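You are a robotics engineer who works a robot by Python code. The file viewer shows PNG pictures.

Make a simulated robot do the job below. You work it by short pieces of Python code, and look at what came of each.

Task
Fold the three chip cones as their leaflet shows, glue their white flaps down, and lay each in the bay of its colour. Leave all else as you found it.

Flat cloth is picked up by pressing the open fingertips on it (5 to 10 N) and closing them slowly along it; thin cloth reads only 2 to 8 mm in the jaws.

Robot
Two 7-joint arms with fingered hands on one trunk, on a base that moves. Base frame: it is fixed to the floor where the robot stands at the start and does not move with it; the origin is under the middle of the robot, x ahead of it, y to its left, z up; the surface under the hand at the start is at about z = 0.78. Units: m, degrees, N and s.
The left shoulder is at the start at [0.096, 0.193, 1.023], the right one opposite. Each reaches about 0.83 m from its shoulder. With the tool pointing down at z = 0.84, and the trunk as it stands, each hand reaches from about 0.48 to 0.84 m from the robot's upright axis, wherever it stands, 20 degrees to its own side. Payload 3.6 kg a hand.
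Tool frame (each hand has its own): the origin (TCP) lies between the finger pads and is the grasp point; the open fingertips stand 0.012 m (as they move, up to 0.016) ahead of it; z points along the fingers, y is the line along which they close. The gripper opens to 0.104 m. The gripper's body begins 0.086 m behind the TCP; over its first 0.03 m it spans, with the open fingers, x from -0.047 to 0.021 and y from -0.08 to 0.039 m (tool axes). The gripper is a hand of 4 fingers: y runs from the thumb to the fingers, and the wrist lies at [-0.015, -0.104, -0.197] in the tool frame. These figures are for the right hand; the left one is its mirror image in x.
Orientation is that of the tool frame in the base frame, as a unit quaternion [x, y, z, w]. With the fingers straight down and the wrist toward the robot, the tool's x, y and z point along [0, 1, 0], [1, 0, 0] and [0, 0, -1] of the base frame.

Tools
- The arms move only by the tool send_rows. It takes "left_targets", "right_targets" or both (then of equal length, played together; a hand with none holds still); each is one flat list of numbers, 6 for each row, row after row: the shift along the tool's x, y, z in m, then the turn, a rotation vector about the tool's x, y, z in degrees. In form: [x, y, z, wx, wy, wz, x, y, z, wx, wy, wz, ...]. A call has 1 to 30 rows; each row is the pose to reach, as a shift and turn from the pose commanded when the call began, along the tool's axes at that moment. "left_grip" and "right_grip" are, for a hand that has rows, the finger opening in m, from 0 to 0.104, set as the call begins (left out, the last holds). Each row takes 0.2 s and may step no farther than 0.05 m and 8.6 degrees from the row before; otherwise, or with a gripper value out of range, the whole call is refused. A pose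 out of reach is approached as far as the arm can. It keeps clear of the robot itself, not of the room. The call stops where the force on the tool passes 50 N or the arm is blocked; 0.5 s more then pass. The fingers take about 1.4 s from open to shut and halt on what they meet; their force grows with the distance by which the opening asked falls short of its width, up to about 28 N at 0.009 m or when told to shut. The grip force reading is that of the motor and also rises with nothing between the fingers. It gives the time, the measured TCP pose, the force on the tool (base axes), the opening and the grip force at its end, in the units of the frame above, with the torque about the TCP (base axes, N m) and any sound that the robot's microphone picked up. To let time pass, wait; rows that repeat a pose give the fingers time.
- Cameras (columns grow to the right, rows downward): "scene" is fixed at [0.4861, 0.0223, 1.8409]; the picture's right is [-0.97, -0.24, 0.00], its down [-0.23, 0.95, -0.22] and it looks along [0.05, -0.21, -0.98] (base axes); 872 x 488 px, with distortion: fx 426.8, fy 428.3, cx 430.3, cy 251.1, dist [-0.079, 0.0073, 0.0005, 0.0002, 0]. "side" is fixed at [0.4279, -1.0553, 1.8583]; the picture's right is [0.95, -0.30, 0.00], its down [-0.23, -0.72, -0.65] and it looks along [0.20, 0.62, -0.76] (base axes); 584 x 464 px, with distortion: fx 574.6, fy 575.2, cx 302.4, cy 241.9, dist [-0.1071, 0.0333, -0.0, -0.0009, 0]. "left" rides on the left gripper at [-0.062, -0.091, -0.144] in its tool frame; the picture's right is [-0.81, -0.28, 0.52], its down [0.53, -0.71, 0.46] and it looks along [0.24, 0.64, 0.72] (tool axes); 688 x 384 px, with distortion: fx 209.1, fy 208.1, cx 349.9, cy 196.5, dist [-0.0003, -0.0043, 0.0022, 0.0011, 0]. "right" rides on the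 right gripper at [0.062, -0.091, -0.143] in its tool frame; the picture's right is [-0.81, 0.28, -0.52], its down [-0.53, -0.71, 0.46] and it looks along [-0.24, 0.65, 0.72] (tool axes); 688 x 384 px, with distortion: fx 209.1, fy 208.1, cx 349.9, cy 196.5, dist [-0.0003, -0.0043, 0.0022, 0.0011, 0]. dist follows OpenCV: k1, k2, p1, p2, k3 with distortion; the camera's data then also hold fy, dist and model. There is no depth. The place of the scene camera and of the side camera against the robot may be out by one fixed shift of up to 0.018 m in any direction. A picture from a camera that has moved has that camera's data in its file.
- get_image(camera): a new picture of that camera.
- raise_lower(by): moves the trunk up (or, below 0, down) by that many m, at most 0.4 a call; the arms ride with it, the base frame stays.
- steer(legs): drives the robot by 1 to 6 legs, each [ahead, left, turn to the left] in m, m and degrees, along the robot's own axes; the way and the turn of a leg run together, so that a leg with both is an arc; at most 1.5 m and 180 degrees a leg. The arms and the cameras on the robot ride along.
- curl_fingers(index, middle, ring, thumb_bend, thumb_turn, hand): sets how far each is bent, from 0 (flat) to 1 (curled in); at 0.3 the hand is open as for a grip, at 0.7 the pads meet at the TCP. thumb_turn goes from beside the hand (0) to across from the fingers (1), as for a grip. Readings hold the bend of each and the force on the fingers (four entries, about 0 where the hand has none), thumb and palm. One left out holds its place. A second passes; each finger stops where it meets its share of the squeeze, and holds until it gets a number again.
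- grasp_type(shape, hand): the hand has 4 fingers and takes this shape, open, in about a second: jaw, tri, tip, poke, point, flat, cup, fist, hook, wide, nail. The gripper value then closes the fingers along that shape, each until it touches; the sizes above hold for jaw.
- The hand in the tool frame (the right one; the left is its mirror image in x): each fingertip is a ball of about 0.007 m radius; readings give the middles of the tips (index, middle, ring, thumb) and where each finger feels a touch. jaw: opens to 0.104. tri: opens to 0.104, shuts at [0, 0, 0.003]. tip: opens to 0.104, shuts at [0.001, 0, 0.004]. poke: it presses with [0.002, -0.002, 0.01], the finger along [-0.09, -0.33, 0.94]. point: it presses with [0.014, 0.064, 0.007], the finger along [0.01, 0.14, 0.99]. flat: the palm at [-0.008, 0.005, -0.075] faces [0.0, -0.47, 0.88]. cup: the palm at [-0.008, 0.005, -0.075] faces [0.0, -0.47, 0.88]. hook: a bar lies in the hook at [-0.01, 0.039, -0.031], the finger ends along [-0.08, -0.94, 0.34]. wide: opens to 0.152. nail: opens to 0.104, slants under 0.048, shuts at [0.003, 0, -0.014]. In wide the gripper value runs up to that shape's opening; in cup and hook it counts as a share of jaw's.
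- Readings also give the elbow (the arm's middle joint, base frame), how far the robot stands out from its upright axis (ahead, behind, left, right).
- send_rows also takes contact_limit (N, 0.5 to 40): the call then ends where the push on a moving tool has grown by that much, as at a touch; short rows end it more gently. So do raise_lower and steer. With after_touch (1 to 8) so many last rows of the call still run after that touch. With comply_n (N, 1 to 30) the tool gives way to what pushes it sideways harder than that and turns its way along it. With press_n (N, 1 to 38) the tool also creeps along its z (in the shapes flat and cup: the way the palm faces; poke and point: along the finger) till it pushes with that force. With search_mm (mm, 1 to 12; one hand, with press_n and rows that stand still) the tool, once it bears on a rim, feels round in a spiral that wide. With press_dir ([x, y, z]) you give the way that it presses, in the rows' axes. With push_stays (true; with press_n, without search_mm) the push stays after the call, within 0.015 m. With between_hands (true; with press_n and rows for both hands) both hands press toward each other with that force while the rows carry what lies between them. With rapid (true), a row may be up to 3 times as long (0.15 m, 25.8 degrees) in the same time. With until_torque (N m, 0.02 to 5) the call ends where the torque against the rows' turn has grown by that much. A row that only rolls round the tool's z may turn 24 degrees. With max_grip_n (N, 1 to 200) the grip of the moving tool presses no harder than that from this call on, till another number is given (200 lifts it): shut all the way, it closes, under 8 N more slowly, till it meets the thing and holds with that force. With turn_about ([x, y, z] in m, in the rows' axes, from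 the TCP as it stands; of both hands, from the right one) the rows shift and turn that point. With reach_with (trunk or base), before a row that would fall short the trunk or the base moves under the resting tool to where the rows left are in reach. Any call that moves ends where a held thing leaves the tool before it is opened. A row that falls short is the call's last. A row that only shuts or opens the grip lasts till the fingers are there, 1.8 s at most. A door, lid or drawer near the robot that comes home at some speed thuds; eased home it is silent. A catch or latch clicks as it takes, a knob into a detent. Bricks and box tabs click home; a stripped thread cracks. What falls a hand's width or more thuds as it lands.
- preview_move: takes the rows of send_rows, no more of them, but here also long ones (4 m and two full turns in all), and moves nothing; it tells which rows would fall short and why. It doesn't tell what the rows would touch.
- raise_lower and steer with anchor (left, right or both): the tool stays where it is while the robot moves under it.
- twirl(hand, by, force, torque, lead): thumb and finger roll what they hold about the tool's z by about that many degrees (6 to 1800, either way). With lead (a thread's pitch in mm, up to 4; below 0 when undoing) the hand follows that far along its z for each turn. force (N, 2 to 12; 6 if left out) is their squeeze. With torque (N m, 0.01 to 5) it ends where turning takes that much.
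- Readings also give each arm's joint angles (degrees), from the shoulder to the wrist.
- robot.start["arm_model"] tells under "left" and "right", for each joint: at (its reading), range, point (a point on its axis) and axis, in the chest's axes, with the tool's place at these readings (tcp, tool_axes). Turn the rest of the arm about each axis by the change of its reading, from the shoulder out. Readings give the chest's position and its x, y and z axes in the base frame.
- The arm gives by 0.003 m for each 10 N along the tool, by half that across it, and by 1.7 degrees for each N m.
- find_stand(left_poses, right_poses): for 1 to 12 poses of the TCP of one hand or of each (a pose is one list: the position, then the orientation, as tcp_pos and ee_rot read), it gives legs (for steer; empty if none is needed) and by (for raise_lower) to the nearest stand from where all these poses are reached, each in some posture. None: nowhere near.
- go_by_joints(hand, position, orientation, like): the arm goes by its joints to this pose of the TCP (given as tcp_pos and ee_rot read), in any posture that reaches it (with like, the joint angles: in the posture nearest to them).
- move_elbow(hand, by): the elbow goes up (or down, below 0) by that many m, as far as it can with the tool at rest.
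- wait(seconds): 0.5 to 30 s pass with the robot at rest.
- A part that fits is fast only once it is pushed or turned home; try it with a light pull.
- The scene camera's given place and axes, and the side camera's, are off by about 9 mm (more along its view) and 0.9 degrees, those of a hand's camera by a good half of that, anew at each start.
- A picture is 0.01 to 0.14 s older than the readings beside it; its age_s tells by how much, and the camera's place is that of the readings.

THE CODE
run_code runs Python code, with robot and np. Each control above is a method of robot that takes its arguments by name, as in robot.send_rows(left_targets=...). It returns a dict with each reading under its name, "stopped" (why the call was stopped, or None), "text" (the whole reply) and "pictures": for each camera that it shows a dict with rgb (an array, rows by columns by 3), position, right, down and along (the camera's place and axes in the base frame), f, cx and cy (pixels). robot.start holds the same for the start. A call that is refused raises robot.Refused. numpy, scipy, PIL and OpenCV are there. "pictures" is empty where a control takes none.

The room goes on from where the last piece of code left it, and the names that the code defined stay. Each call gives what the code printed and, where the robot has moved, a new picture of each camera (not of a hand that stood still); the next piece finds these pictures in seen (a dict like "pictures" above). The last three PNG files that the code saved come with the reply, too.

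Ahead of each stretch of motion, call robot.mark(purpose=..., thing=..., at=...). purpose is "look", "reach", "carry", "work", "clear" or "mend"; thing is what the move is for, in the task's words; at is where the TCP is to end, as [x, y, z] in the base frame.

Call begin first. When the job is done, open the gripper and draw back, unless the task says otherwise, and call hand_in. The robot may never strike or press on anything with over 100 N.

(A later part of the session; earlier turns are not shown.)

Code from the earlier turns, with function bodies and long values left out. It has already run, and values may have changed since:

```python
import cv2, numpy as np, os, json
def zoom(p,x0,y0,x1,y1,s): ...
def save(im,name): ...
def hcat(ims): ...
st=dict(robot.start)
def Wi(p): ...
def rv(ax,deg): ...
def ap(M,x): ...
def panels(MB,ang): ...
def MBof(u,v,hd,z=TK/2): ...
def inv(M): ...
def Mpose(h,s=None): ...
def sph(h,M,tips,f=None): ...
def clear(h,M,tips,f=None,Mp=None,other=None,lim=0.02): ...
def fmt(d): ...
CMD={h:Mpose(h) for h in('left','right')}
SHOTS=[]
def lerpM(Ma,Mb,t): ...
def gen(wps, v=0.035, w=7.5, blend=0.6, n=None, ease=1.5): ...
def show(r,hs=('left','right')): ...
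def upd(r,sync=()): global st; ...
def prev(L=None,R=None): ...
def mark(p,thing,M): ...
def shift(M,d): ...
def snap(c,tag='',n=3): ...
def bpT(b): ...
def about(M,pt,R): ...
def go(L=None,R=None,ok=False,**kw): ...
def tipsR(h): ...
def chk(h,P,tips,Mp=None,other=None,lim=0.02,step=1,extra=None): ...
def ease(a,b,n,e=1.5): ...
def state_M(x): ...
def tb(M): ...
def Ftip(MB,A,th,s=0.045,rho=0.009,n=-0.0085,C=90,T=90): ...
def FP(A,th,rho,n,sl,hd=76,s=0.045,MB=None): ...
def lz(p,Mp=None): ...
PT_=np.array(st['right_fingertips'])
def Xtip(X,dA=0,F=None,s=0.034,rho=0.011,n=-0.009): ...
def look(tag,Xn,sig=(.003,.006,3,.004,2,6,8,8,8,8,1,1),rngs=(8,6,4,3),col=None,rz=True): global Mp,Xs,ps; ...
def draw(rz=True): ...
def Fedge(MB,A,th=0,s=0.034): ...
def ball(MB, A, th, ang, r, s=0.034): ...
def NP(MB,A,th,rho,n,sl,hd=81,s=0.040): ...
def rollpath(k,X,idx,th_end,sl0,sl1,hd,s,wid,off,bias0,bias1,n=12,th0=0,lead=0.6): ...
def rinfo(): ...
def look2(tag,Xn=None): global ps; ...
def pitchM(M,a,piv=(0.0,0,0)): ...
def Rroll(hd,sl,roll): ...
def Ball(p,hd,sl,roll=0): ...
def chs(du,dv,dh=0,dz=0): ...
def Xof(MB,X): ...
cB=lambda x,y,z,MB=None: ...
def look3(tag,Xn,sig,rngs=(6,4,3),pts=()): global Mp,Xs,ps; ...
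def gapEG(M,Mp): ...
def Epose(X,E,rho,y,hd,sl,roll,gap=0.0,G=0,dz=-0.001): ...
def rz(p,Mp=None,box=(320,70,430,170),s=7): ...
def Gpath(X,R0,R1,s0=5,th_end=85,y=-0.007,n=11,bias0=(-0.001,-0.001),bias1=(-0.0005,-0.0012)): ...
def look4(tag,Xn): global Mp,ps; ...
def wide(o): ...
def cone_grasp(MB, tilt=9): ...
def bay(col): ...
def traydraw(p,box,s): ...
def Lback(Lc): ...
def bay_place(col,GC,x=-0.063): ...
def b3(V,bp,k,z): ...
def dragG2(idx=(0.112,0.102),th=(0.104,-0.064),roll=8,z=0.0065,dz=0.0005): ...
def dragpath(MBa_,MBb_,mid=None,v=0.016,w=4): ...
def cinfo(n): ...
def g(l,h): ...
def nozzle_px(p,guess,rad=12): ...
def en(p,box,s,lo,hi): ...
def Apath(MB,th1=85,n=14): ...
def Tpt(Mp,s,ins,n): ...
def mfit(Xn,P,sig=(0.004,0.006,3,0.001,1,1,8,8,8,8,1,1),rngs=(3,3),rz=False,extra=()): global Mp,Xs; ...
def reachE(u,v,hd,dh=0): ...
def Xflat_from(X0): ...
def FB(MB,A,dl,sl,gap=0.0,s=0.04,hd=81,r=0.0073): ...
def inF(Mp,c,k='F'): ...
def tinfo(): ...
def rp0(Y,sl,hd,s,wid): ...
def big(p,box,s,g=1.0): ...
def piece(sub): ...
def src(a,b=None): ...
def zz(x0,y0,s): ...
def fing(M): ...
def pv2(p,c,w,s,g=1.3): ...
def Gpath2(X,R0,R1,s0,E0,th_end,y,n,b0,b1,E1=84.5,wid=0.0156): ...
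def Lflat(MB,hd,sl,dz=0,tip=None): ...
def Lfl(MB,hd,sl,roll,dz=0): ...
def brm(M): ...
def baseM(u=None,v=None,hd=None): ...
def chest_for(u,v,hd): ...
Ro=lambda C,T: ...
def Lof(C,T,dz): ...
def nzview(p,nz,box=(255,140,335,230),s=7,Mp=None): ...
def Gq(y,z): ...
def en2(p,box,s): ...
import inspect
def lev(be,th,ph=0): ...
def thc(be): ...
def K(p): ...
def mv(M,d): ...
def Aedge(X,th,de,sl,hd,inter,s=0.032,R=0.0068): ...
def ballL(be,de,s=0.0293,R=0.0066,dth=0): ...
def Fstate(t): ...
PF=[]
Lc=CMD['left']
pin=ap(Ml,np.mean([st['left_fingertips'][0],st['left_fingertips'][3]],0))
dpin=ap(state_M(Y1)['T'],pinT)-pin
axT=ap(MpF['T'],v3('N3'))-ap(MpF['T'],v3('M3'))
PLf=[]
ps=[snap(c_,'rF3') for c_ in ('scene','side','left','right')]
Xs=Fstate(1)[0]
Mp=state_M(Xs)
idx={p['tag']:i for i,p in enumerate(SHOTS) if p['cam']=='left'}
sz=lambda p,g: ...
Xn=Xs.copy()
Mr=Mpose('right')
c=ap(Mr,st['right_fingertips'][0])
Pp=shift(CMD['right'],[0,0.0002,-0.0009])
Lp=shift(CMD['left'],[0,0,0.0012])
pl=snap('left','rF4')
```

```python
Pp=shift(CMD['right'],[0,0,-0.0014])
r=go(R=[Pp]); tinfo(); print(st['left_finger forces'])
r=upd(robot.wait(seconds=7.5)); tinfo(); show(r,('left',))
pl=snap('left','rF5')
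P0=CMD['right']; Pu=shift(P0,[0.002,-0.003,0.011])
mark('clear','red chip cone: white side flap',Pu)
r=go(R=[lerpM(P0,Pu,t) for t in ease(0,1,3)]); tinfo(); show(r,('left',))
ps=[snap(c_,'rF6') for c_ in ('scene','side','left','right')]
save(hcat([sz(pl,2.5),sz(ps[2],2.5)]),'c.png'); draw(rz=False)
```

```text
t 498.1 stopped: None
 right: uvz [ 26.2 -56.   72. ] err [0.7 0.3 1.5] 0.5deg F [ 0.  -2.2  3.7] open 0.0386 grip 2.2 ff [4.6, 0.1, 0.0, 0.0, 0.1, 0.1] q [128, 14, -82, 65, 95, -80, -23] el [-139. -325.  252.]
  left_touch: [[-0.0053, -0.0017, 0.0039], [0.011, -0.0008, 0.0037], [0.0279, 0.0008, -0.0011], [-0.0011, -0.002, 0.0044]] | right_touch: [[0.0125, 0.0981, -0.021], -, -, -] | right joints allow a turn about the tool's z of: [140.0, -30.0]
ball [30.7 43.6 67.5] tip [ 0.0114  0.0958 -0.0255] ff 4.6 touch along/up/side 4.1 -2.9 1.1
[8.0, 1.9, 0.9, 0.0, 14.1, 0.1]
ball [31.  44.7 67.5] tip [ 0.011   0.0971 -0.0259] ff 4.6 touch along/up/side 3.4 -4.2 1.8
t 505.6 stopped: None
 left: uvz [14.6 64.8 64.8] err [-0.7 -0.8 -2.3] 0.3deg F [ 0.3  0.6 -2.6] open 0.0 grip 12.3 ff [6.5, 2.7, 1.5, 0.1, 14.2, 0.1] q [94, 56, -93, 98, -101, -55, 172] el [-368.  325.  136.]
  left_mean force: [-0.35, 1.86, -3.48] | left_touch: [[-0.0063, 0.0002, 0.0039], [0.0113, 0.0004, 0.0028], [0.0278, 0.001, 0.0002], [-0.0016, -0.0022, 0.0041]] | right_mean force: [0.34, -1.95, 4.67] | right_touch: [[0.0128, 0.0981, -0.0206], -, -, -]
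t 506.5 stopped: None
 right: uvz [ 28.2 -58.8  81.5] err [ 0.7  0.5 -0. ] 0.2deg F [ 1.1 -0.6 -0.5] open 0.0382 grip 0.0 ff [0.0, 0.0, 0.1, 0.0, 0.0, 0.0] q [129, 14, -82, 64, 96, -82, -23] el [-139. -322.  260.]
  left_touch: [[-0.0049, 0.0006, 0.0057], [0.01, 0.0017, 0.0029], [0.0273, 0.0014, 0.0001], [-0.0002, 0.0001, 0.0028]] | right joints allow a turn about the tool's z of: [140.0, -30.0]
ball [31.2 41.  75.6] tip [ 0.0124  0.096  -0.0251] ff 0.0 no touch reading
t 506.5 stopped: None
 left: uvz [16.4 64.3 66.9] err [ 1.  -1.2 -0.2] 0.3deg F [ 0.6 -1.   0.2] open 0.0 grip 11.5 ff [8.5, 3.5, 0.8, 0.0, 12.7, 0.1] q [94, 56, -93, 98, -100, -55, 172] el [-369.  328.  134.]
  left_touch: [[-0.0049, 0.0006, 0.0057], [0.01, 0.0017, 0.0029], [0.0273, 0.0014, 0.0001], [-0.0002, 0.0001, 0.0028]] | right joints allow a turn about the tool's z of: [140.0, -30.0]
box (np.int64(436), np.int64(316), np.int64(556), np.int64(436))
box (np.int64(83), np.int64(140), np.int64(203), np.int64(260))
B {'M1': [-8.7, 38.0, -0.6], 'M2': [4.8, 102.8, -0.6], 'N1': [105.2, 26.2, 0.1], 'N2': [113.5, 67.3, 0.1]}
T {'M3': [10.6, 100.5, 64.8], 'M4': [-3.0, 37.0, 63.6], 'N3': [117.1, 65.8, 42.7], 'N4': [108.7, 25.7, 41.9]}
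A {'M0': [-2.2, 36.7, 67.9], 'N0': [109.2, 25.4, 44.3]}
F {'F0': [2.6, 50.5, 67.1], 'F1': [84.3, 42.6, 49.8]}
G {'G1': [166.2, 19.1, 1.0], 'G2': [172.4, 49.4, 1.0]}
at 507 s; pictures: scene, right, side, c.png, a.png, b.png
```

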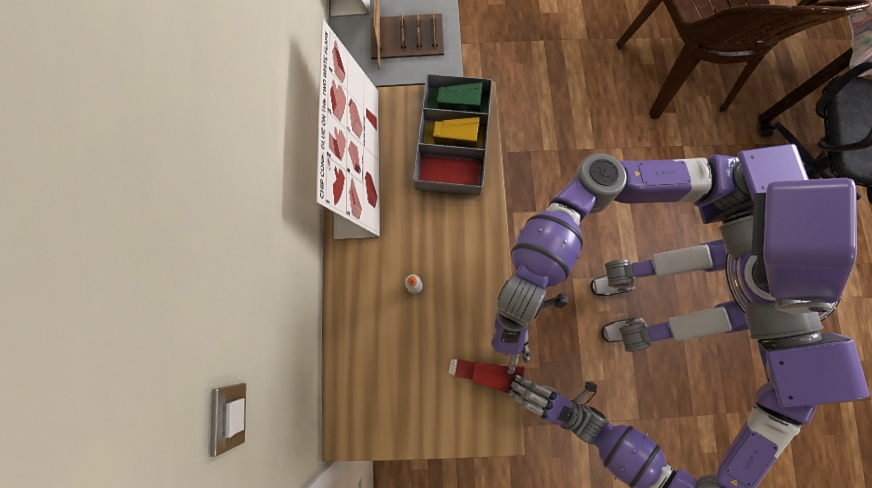

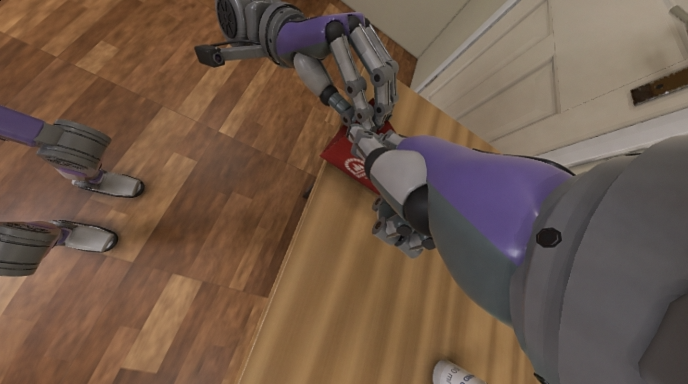

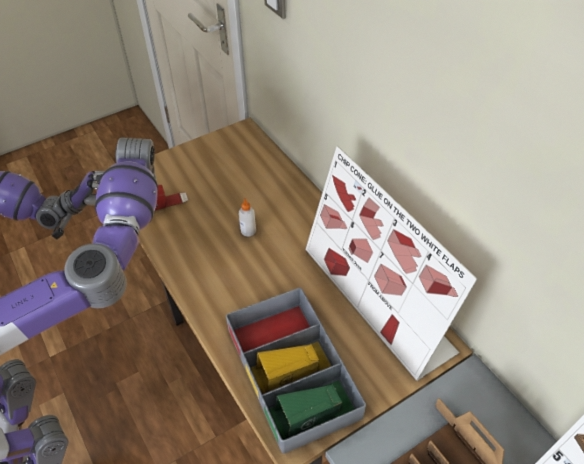

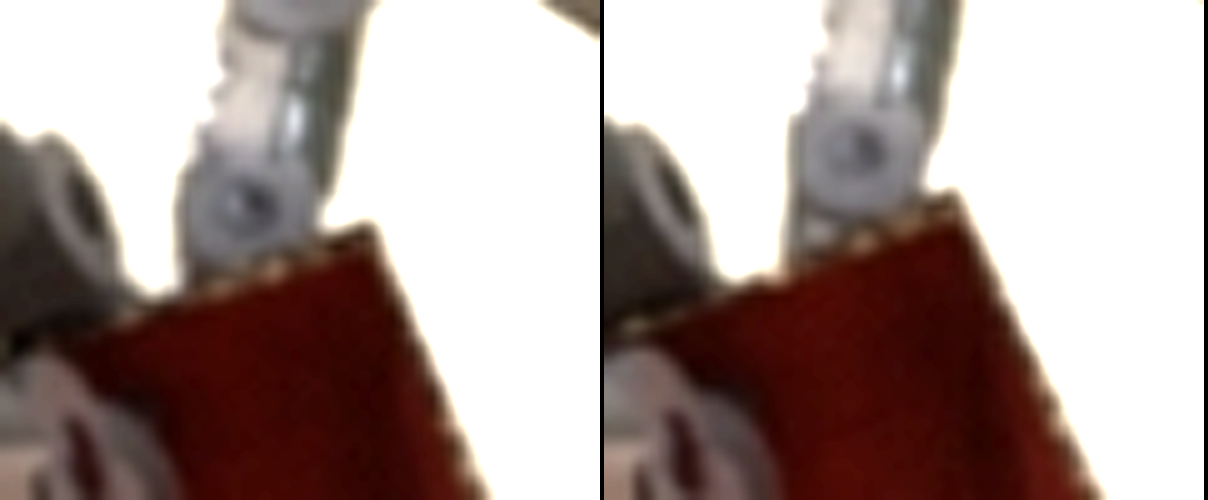

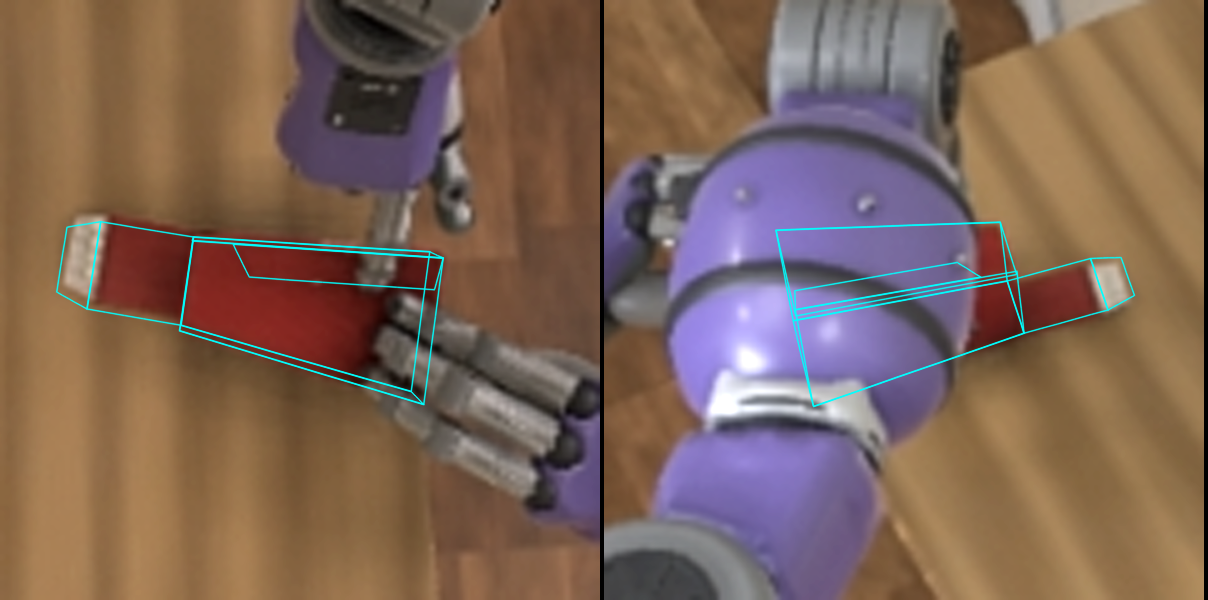

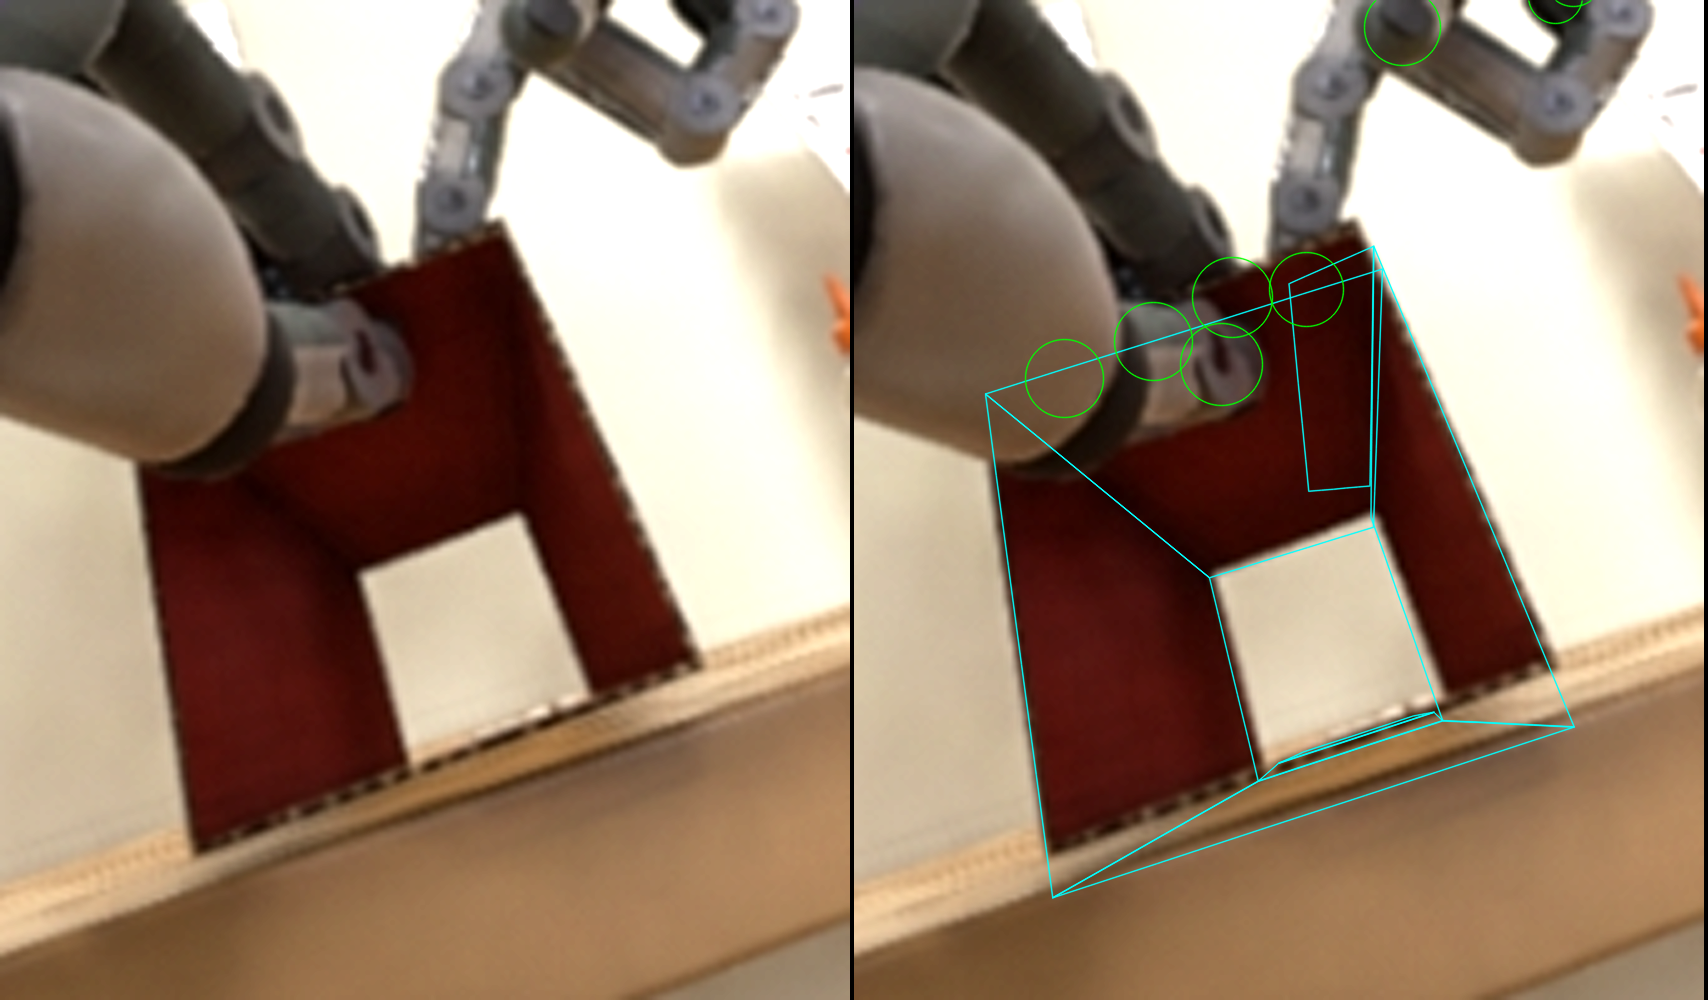

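```python
Xn=Xs.copy(); Xn[3]=0.006; Xn[4]=2; Xn[5]=-2
mfit(Xn,dict(M2=(196,856),M1=(702,666),N1=(594,697),N2=(410,770),N3=(359,574),N4=(522,513),M0=(501,220)),sig=(0.003,0.004,2,0.005,3,4,5,5,5,4,3,1),rngs=(3,2),rz=False)
print(Xs.round(4))
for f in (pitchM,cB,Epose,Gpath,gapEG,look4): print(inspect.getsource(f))
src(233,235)
```

```text
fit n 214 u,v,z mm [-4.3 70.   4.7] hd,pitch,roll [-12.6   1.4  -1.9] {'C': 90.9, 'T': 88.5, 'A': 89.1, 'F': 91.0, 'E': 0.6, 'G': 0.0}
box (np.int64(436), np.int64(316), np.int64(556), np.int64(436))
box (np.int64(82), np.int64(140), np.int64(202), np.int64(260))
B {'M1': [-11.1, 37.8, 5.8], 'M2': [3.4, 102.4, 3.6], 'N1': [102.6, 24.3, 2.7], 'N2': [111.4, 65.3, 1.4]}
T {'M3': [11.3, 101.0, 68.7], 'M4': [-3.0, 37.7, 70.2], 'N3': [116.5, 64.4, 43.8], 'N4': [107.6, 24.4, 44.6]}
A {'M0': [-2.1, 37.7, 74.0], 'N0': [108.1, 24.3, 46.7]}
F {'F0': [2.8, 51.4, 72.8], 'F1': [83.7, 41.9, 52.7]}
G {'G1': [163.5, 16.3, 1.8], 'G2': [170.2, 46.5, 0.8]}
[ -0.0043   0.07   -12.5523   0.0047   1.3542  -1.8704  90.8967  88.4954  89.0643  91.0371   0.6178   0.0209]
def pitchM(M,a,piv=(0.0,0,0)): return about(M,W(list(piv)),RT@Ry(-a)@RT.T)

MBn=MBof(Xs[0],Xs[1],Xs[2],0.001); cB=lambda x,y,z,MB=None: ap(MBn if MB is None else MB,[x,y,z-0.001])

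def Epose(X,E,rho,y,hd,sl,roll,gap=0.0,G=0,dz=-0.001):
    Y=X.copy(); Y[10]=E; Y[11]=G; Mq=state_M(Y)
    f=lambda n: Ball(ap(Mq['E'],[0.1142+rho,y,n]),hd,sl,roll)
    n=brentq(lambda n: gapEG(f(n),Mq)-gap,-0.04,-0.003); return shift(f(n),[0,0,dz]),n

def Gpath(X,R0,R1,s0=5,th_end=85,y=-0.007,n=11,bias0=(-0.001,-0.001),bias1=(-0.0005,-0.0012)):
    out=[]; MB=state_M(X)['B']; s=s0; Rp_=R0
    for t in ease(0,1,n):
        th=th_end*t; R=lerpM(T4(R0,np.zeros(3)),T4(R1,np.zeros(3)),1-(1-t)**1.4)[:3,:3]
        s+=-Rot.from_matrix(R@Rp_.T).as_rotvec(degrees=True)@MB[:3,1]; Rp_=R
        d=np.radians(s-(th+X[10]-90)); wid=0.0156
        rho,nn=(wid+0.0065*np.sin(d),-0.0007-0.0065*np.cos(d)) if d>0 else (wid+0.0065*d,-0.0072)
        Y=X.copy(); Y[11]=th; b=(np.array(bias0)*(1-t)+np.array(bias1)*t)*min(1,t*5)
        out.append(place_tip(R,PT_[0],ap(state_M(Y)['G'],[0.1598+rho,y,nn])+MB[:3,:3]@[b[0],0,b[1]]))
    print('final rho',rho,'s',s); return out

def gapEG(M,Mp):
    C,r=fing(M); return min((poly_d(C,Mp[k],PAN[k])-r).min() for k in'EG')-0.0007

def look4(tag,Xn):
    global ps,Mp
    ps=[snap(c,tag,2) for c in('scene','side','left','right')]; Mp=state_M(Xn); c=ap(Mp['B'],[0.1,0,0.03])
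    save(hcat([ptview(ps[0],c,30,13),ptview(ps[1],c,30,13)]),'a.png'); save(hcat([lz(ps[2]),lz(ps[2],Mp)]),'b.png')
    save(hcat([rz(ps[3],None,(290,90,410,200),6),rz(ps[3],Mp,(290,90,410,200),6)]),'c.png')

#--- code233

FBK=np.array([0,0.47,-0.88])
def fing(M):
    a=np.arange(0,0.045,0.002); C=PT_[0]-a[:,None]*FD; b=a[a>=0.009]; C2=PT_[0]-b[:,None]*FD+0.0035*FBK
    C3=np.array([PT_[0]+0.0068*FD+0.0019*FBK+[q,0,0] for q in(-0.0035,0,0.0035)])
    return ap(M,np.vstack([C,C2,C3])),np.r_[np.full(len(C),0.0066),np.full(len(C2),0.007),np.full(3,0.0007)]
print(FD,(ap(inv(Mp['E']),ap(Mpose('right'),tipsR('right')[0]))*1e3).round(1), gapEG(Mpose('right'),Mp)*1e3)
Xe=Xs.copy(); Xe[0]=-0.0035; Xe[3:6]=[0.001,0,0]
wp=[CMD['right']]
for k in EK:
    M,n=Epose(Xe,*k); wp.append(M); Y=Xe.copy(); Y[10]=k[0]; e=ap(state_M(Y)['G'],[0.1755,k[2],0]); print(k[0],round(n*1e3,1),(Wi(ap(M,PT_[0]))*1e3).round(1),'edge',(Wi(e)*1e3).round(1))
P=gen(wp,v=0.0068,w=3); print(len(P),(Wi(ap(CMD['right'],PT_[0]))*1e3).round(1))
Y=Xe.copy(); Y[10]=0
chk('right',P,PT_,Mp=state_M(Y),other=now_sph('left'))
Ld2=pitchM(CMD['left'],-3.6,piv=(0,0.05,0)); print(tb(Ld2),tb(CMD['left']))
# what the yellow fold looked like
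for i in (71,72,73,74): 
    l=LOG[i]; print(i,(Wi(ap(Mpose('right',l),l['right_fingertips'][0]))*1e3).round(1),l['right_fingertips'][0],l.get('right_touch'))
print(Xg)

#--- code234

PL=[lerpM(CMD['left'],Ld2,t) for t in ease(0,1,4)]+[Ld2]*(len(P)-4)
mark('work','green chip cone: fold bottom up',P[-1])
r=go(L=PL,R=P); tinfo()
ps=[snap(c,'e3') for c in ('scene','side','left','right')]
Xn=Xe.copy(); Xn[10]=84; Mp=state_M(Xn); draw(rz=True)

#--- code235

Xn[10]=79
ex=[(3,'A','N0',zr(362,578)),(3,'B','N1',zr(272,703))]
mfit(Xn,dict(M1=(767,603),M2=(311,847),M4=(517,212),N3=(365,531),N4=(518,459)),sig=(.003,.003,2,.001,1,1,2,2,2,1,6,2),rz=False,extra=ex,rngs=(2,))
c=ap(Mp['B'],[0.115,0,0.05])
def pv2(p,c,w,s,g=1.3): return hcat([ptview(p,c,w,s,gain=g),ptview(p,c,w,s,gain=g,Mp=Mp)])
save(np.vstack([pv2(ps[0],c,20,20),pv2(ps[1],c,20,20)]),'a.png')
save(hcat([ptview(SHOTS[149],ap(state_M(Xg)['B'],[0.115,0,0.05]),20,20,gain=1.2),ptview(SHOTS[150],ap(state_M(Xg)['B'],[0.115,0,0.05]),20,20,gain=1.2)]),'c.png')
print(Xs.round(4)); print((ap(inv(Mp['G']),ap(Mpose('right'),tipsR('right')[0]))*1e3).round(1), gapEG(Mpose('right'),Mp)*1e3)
at 507 s; pictures: a.png, b.png
```

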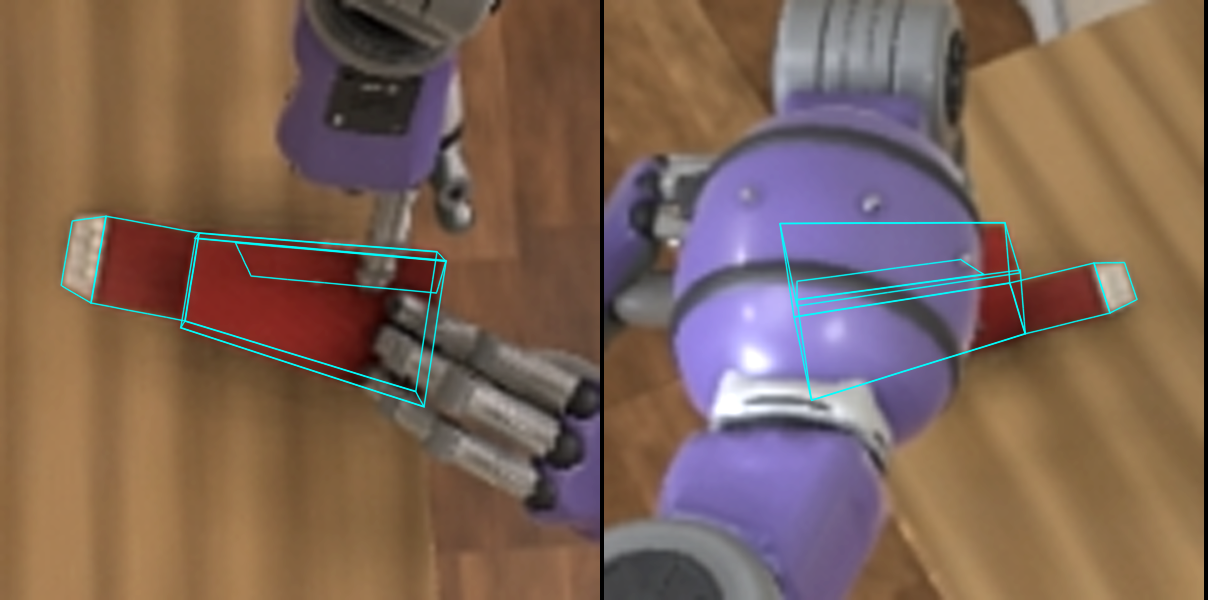

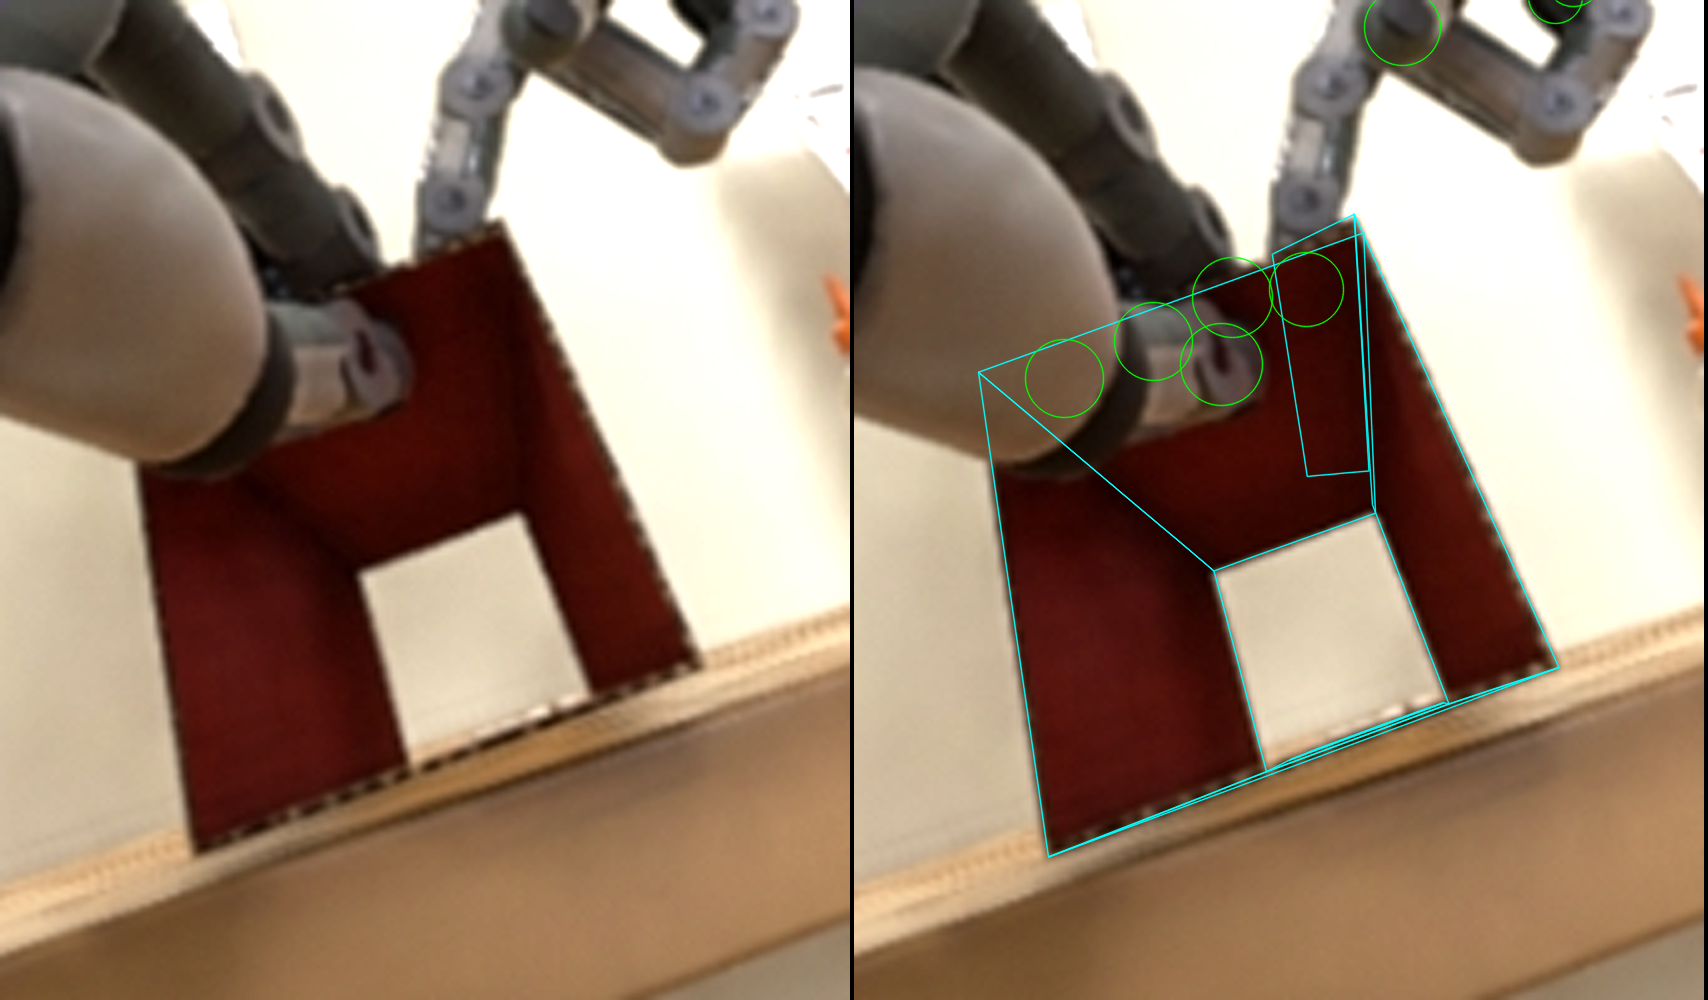

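```python
XG0=Xs.copy(); MBc=state_M(Xs)['B']; L0=CMD['left'].copy(); GLB=inv(MBc)@L0
MB1=MBof(-0.006,0.056,-11.5,0.001); Lf=MB1@GLB; L1=shift(pitchM(Lf,12),[0.002,0,0.0105]); print(tb(L0),tb(Lf),tb(L1))
wp=[CMD['right'],Ball(cB(0.062,-0.040,0.094,MB1),76,42),Ball(cB(0.134,-0.054,0.052,MB1),67,37),Ball(cB(0.153,-0.042,0.0135,MB1),63,33),Ball(cB(0.158,-0.014,0.011,MB1),63,33)]
wp.insert(1,shift(CMD['right'],[0.006,-0.012,0.012]))
PR=gen(wp,v=0.021,w=4); n=len(PR); print(n)
PL=[L0,L0]+gen([L0,shift(lerpM(L0,L1,0.3),[0,0.003,0.002]),L1],n=n-5)+[L1]*3
Mps=[panels(M@inv(GLB),dict(zip('CTAFEG',Xs[6:]))) for M in PL]
chk('right',PR,PT_,Mp=Mps,other=[sph('left',M,tipsR('left')) for M in PL]); chk('left',PL,tipsR('left')); prev(L=PL,R=PR)
for M,Mq in zip(PR,Mps): print((Wi(ap(M,PT_[0]))*1e3).round(1),fmt(clear('right',M,PT_,Mp=Mq,lim=0.012)))
```

```text
[15.3 65.5 67.1] [11.9 50.2 63.8] [ 0.3 50.2 75.4]
12
right 12 rows margin 34 maxstep 5 (array([130.,  15., -83.,  65.,  97., -81., -24.]), array([117.,  17., -79.,  54.,  89., -62., -23.]))
    T:10(idx7@0) A:6(idx7@0) F:6(idx7@0) other:14(idx7/idx7@0) table:4(idx7@11) E:4(idx4@11) G:5(idx4@11) B:15(th8@11)
left 12 rows margin 1 maxstep 10 (array([  99.,   56., -101.,   99.,  -97.,  -59.,  171.]), array([ 114.,   46., -128.,   94.,  -92.,  -85.,  164.]))
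    
preview: every row is in reach
left fingertips at the last pose, as now bent (base frame): [[0.3, 0.043, 0.86], [0.302, 0.058, 0.861], [0.304, 0.076, 0.862], [0.3, 0.048, 0.849]]
right fingertips at the last pose, as now bent (base frame): [[0.448, 0.05, 0.791], [0.449, -0.052, 0.832], [0.463, -0.057, 0.838], [0.413, 0.02, 0.816]]
[32.9 36.1 79.8] T:10(idx7) A:6(idx7) F:6(idx7)
[39.1 22.9 88.9] 
[45.8  9.8 91.6] 
[58.2  0.1 86.8] 
[75.1 -6.9 76.5] 
[ 92.1 -14.   65.9] 
[107.6 -19.4  54.6] 
[119.6 -20.7  41.4] 
[128.5 -18.3  26.5] 
[136.4 -11.3  14.9] table:8(idx7)
[143.7   4.8  11.6] table:5(idx7) E:8(idx5) G:10(idx5)
[146.   10.8  11. ] table:4(idx7) E:4(idx4) G:5(idx4)
at 507 s; pictures: scene, side
```

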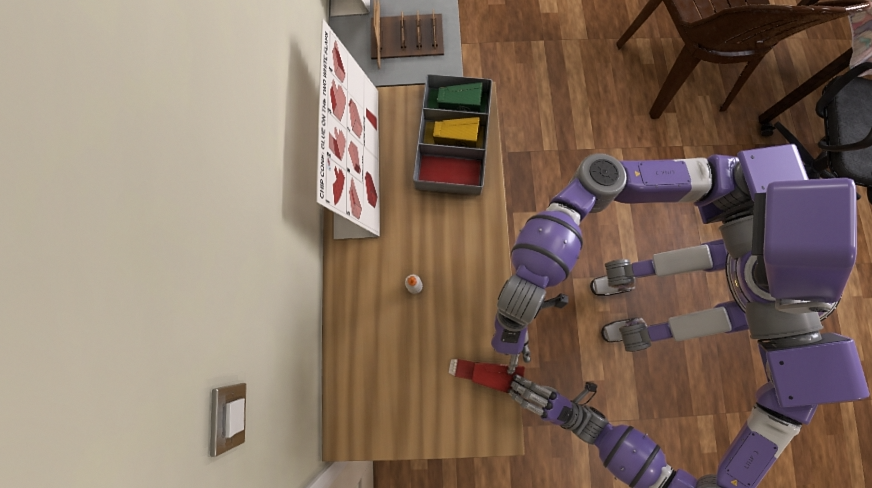

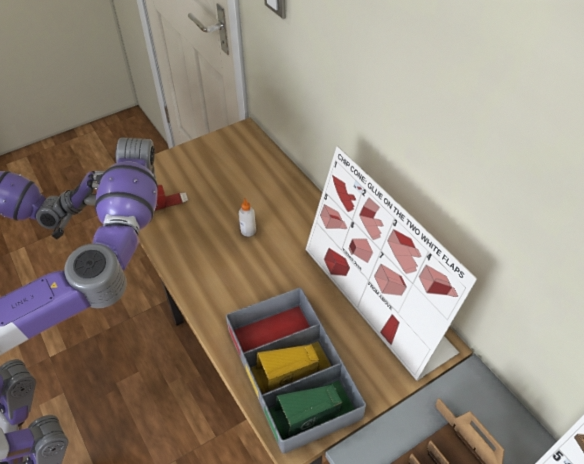

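```python
L1=shift(pitchM(Lf,13),[0.002,0,0.0135])
PL=[L0,L0]+gen([L0,shift(lerpM(L0,L1,0.3),[0,0.003,0.002]),L1],n=n-5)+[L1]*3
prev(L=PL,R=PR)
mark('reach','red chip cone: bottom panel',PR[-1])
r=go(L=PL,R=PR); tinfo(); print(st['left_fingertips'])
ps=[snap(c_,'re1') for c_ in ('scene','side','left','right')]
Xn=Xof(Mpose('left')@inv(GLB),Xs); print(Xn.round(3)); Mp=state_M(Xn); Xs=Xn; draw(rz=True)
```

```text
preview: every row is in reach
left fingertips at the last pose, as now bent (base frame): [[0.299, 0.042, 0.863], [0.301, 0.057, 0.864], [0.302, 0.075, 0.865], [0.299, 0.048, 0.852]]
right fingertips at the last pose, as now bent (base frame): [[0.448, 0.05, 0.791], [0.449, -0.052, 0.832], [0.463, -0.057, 0.838], [0.413, 0.02, 0.816]]
t 509.4 stopped: None
 left: uvz [-0.3 50.3 76.6] err [ 0.5  0.1 -1.8] 0.1deg F [-0.2  0.5  0.3] open 0.0 grip 11.8 ff [8.5, 3.2, 0.5, 0.0, 12.4, 0.0] q [91, 52, -93, 94, -108, -68, 167] el [-355.  313.  116.]
 right: uvz [111.  -81.7  -6.2] err [-1.7  0.3 -0.9] 0.2deg F [-0.6  0.8  0.5] open 0.0383 grip 0.0 ff [0.1, 0.1, 0.1, 0.0, 0.0, 0.1] q [118, 17, -80, 54, 91, -61, -22] el [-143. -345.  200.]
  left_touch: [[-0.0054, 0.0005, 0.0041], [0.0104, 0.001, 0.0032], [0.0277, 0.0, -0.0001], [-0.0005, -0.0001, 0.0025]] | left joints allow a turn about the tool's z of: [200.0, -20.0] | right joints allow a turn about the tool's z of: [120.0, -20.0]
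ball [144.4  11.1  10.1] tip [ 0.0124  0.096  -0.0251] ff 0.1 no touch reading
[[-0.0056, 0.0064, 0.0046], [0.0105, 0.0058, 0.003], [0.0281, 0.0056, -0.0007], [-0.0004, -0.0048, 0.0029]]
[ -0.004   0.056 -11.871   0.011 -12.714   2.535  90.897  88.495  89.064  91.037   0.618   0.021]
box (np.int64(440), np.int64(310), np.int64(560), np.int64(430))
box (np.int64(80), np.int64(138), np.int64(200), np.int64(258))
B {'M1': [-9.7, 23.6, 10.0], 'M2': [3.4, 88.5, 12.9], 'N1': [101.4, 12.1, 35.6], 'N2': [109.3, 53.2, 37.3]}
T {'M3': [-5.4, 85.6, 77.8], 'M4': [-18.2, 22.0, 74.3], 'N3': [103.5, 51.4, 79.6], 'N4': [95.6, 11.2, 77.4]}
A {'M0': [-18.3, 22.0, 78.3], 'N0': [95.5, 11.1, 79.6]}
F {'F0': [-13.5, 35.8, 78.6], 'F1': [70.0, 28.1, 79.5]}
G {'G1': [160.6, 5.1, 49.9], 'G2': [166.7, 35.4, 51.3]}
at 509 s; pictures: scene, right, left, side, a.png, b.png, c.png
```

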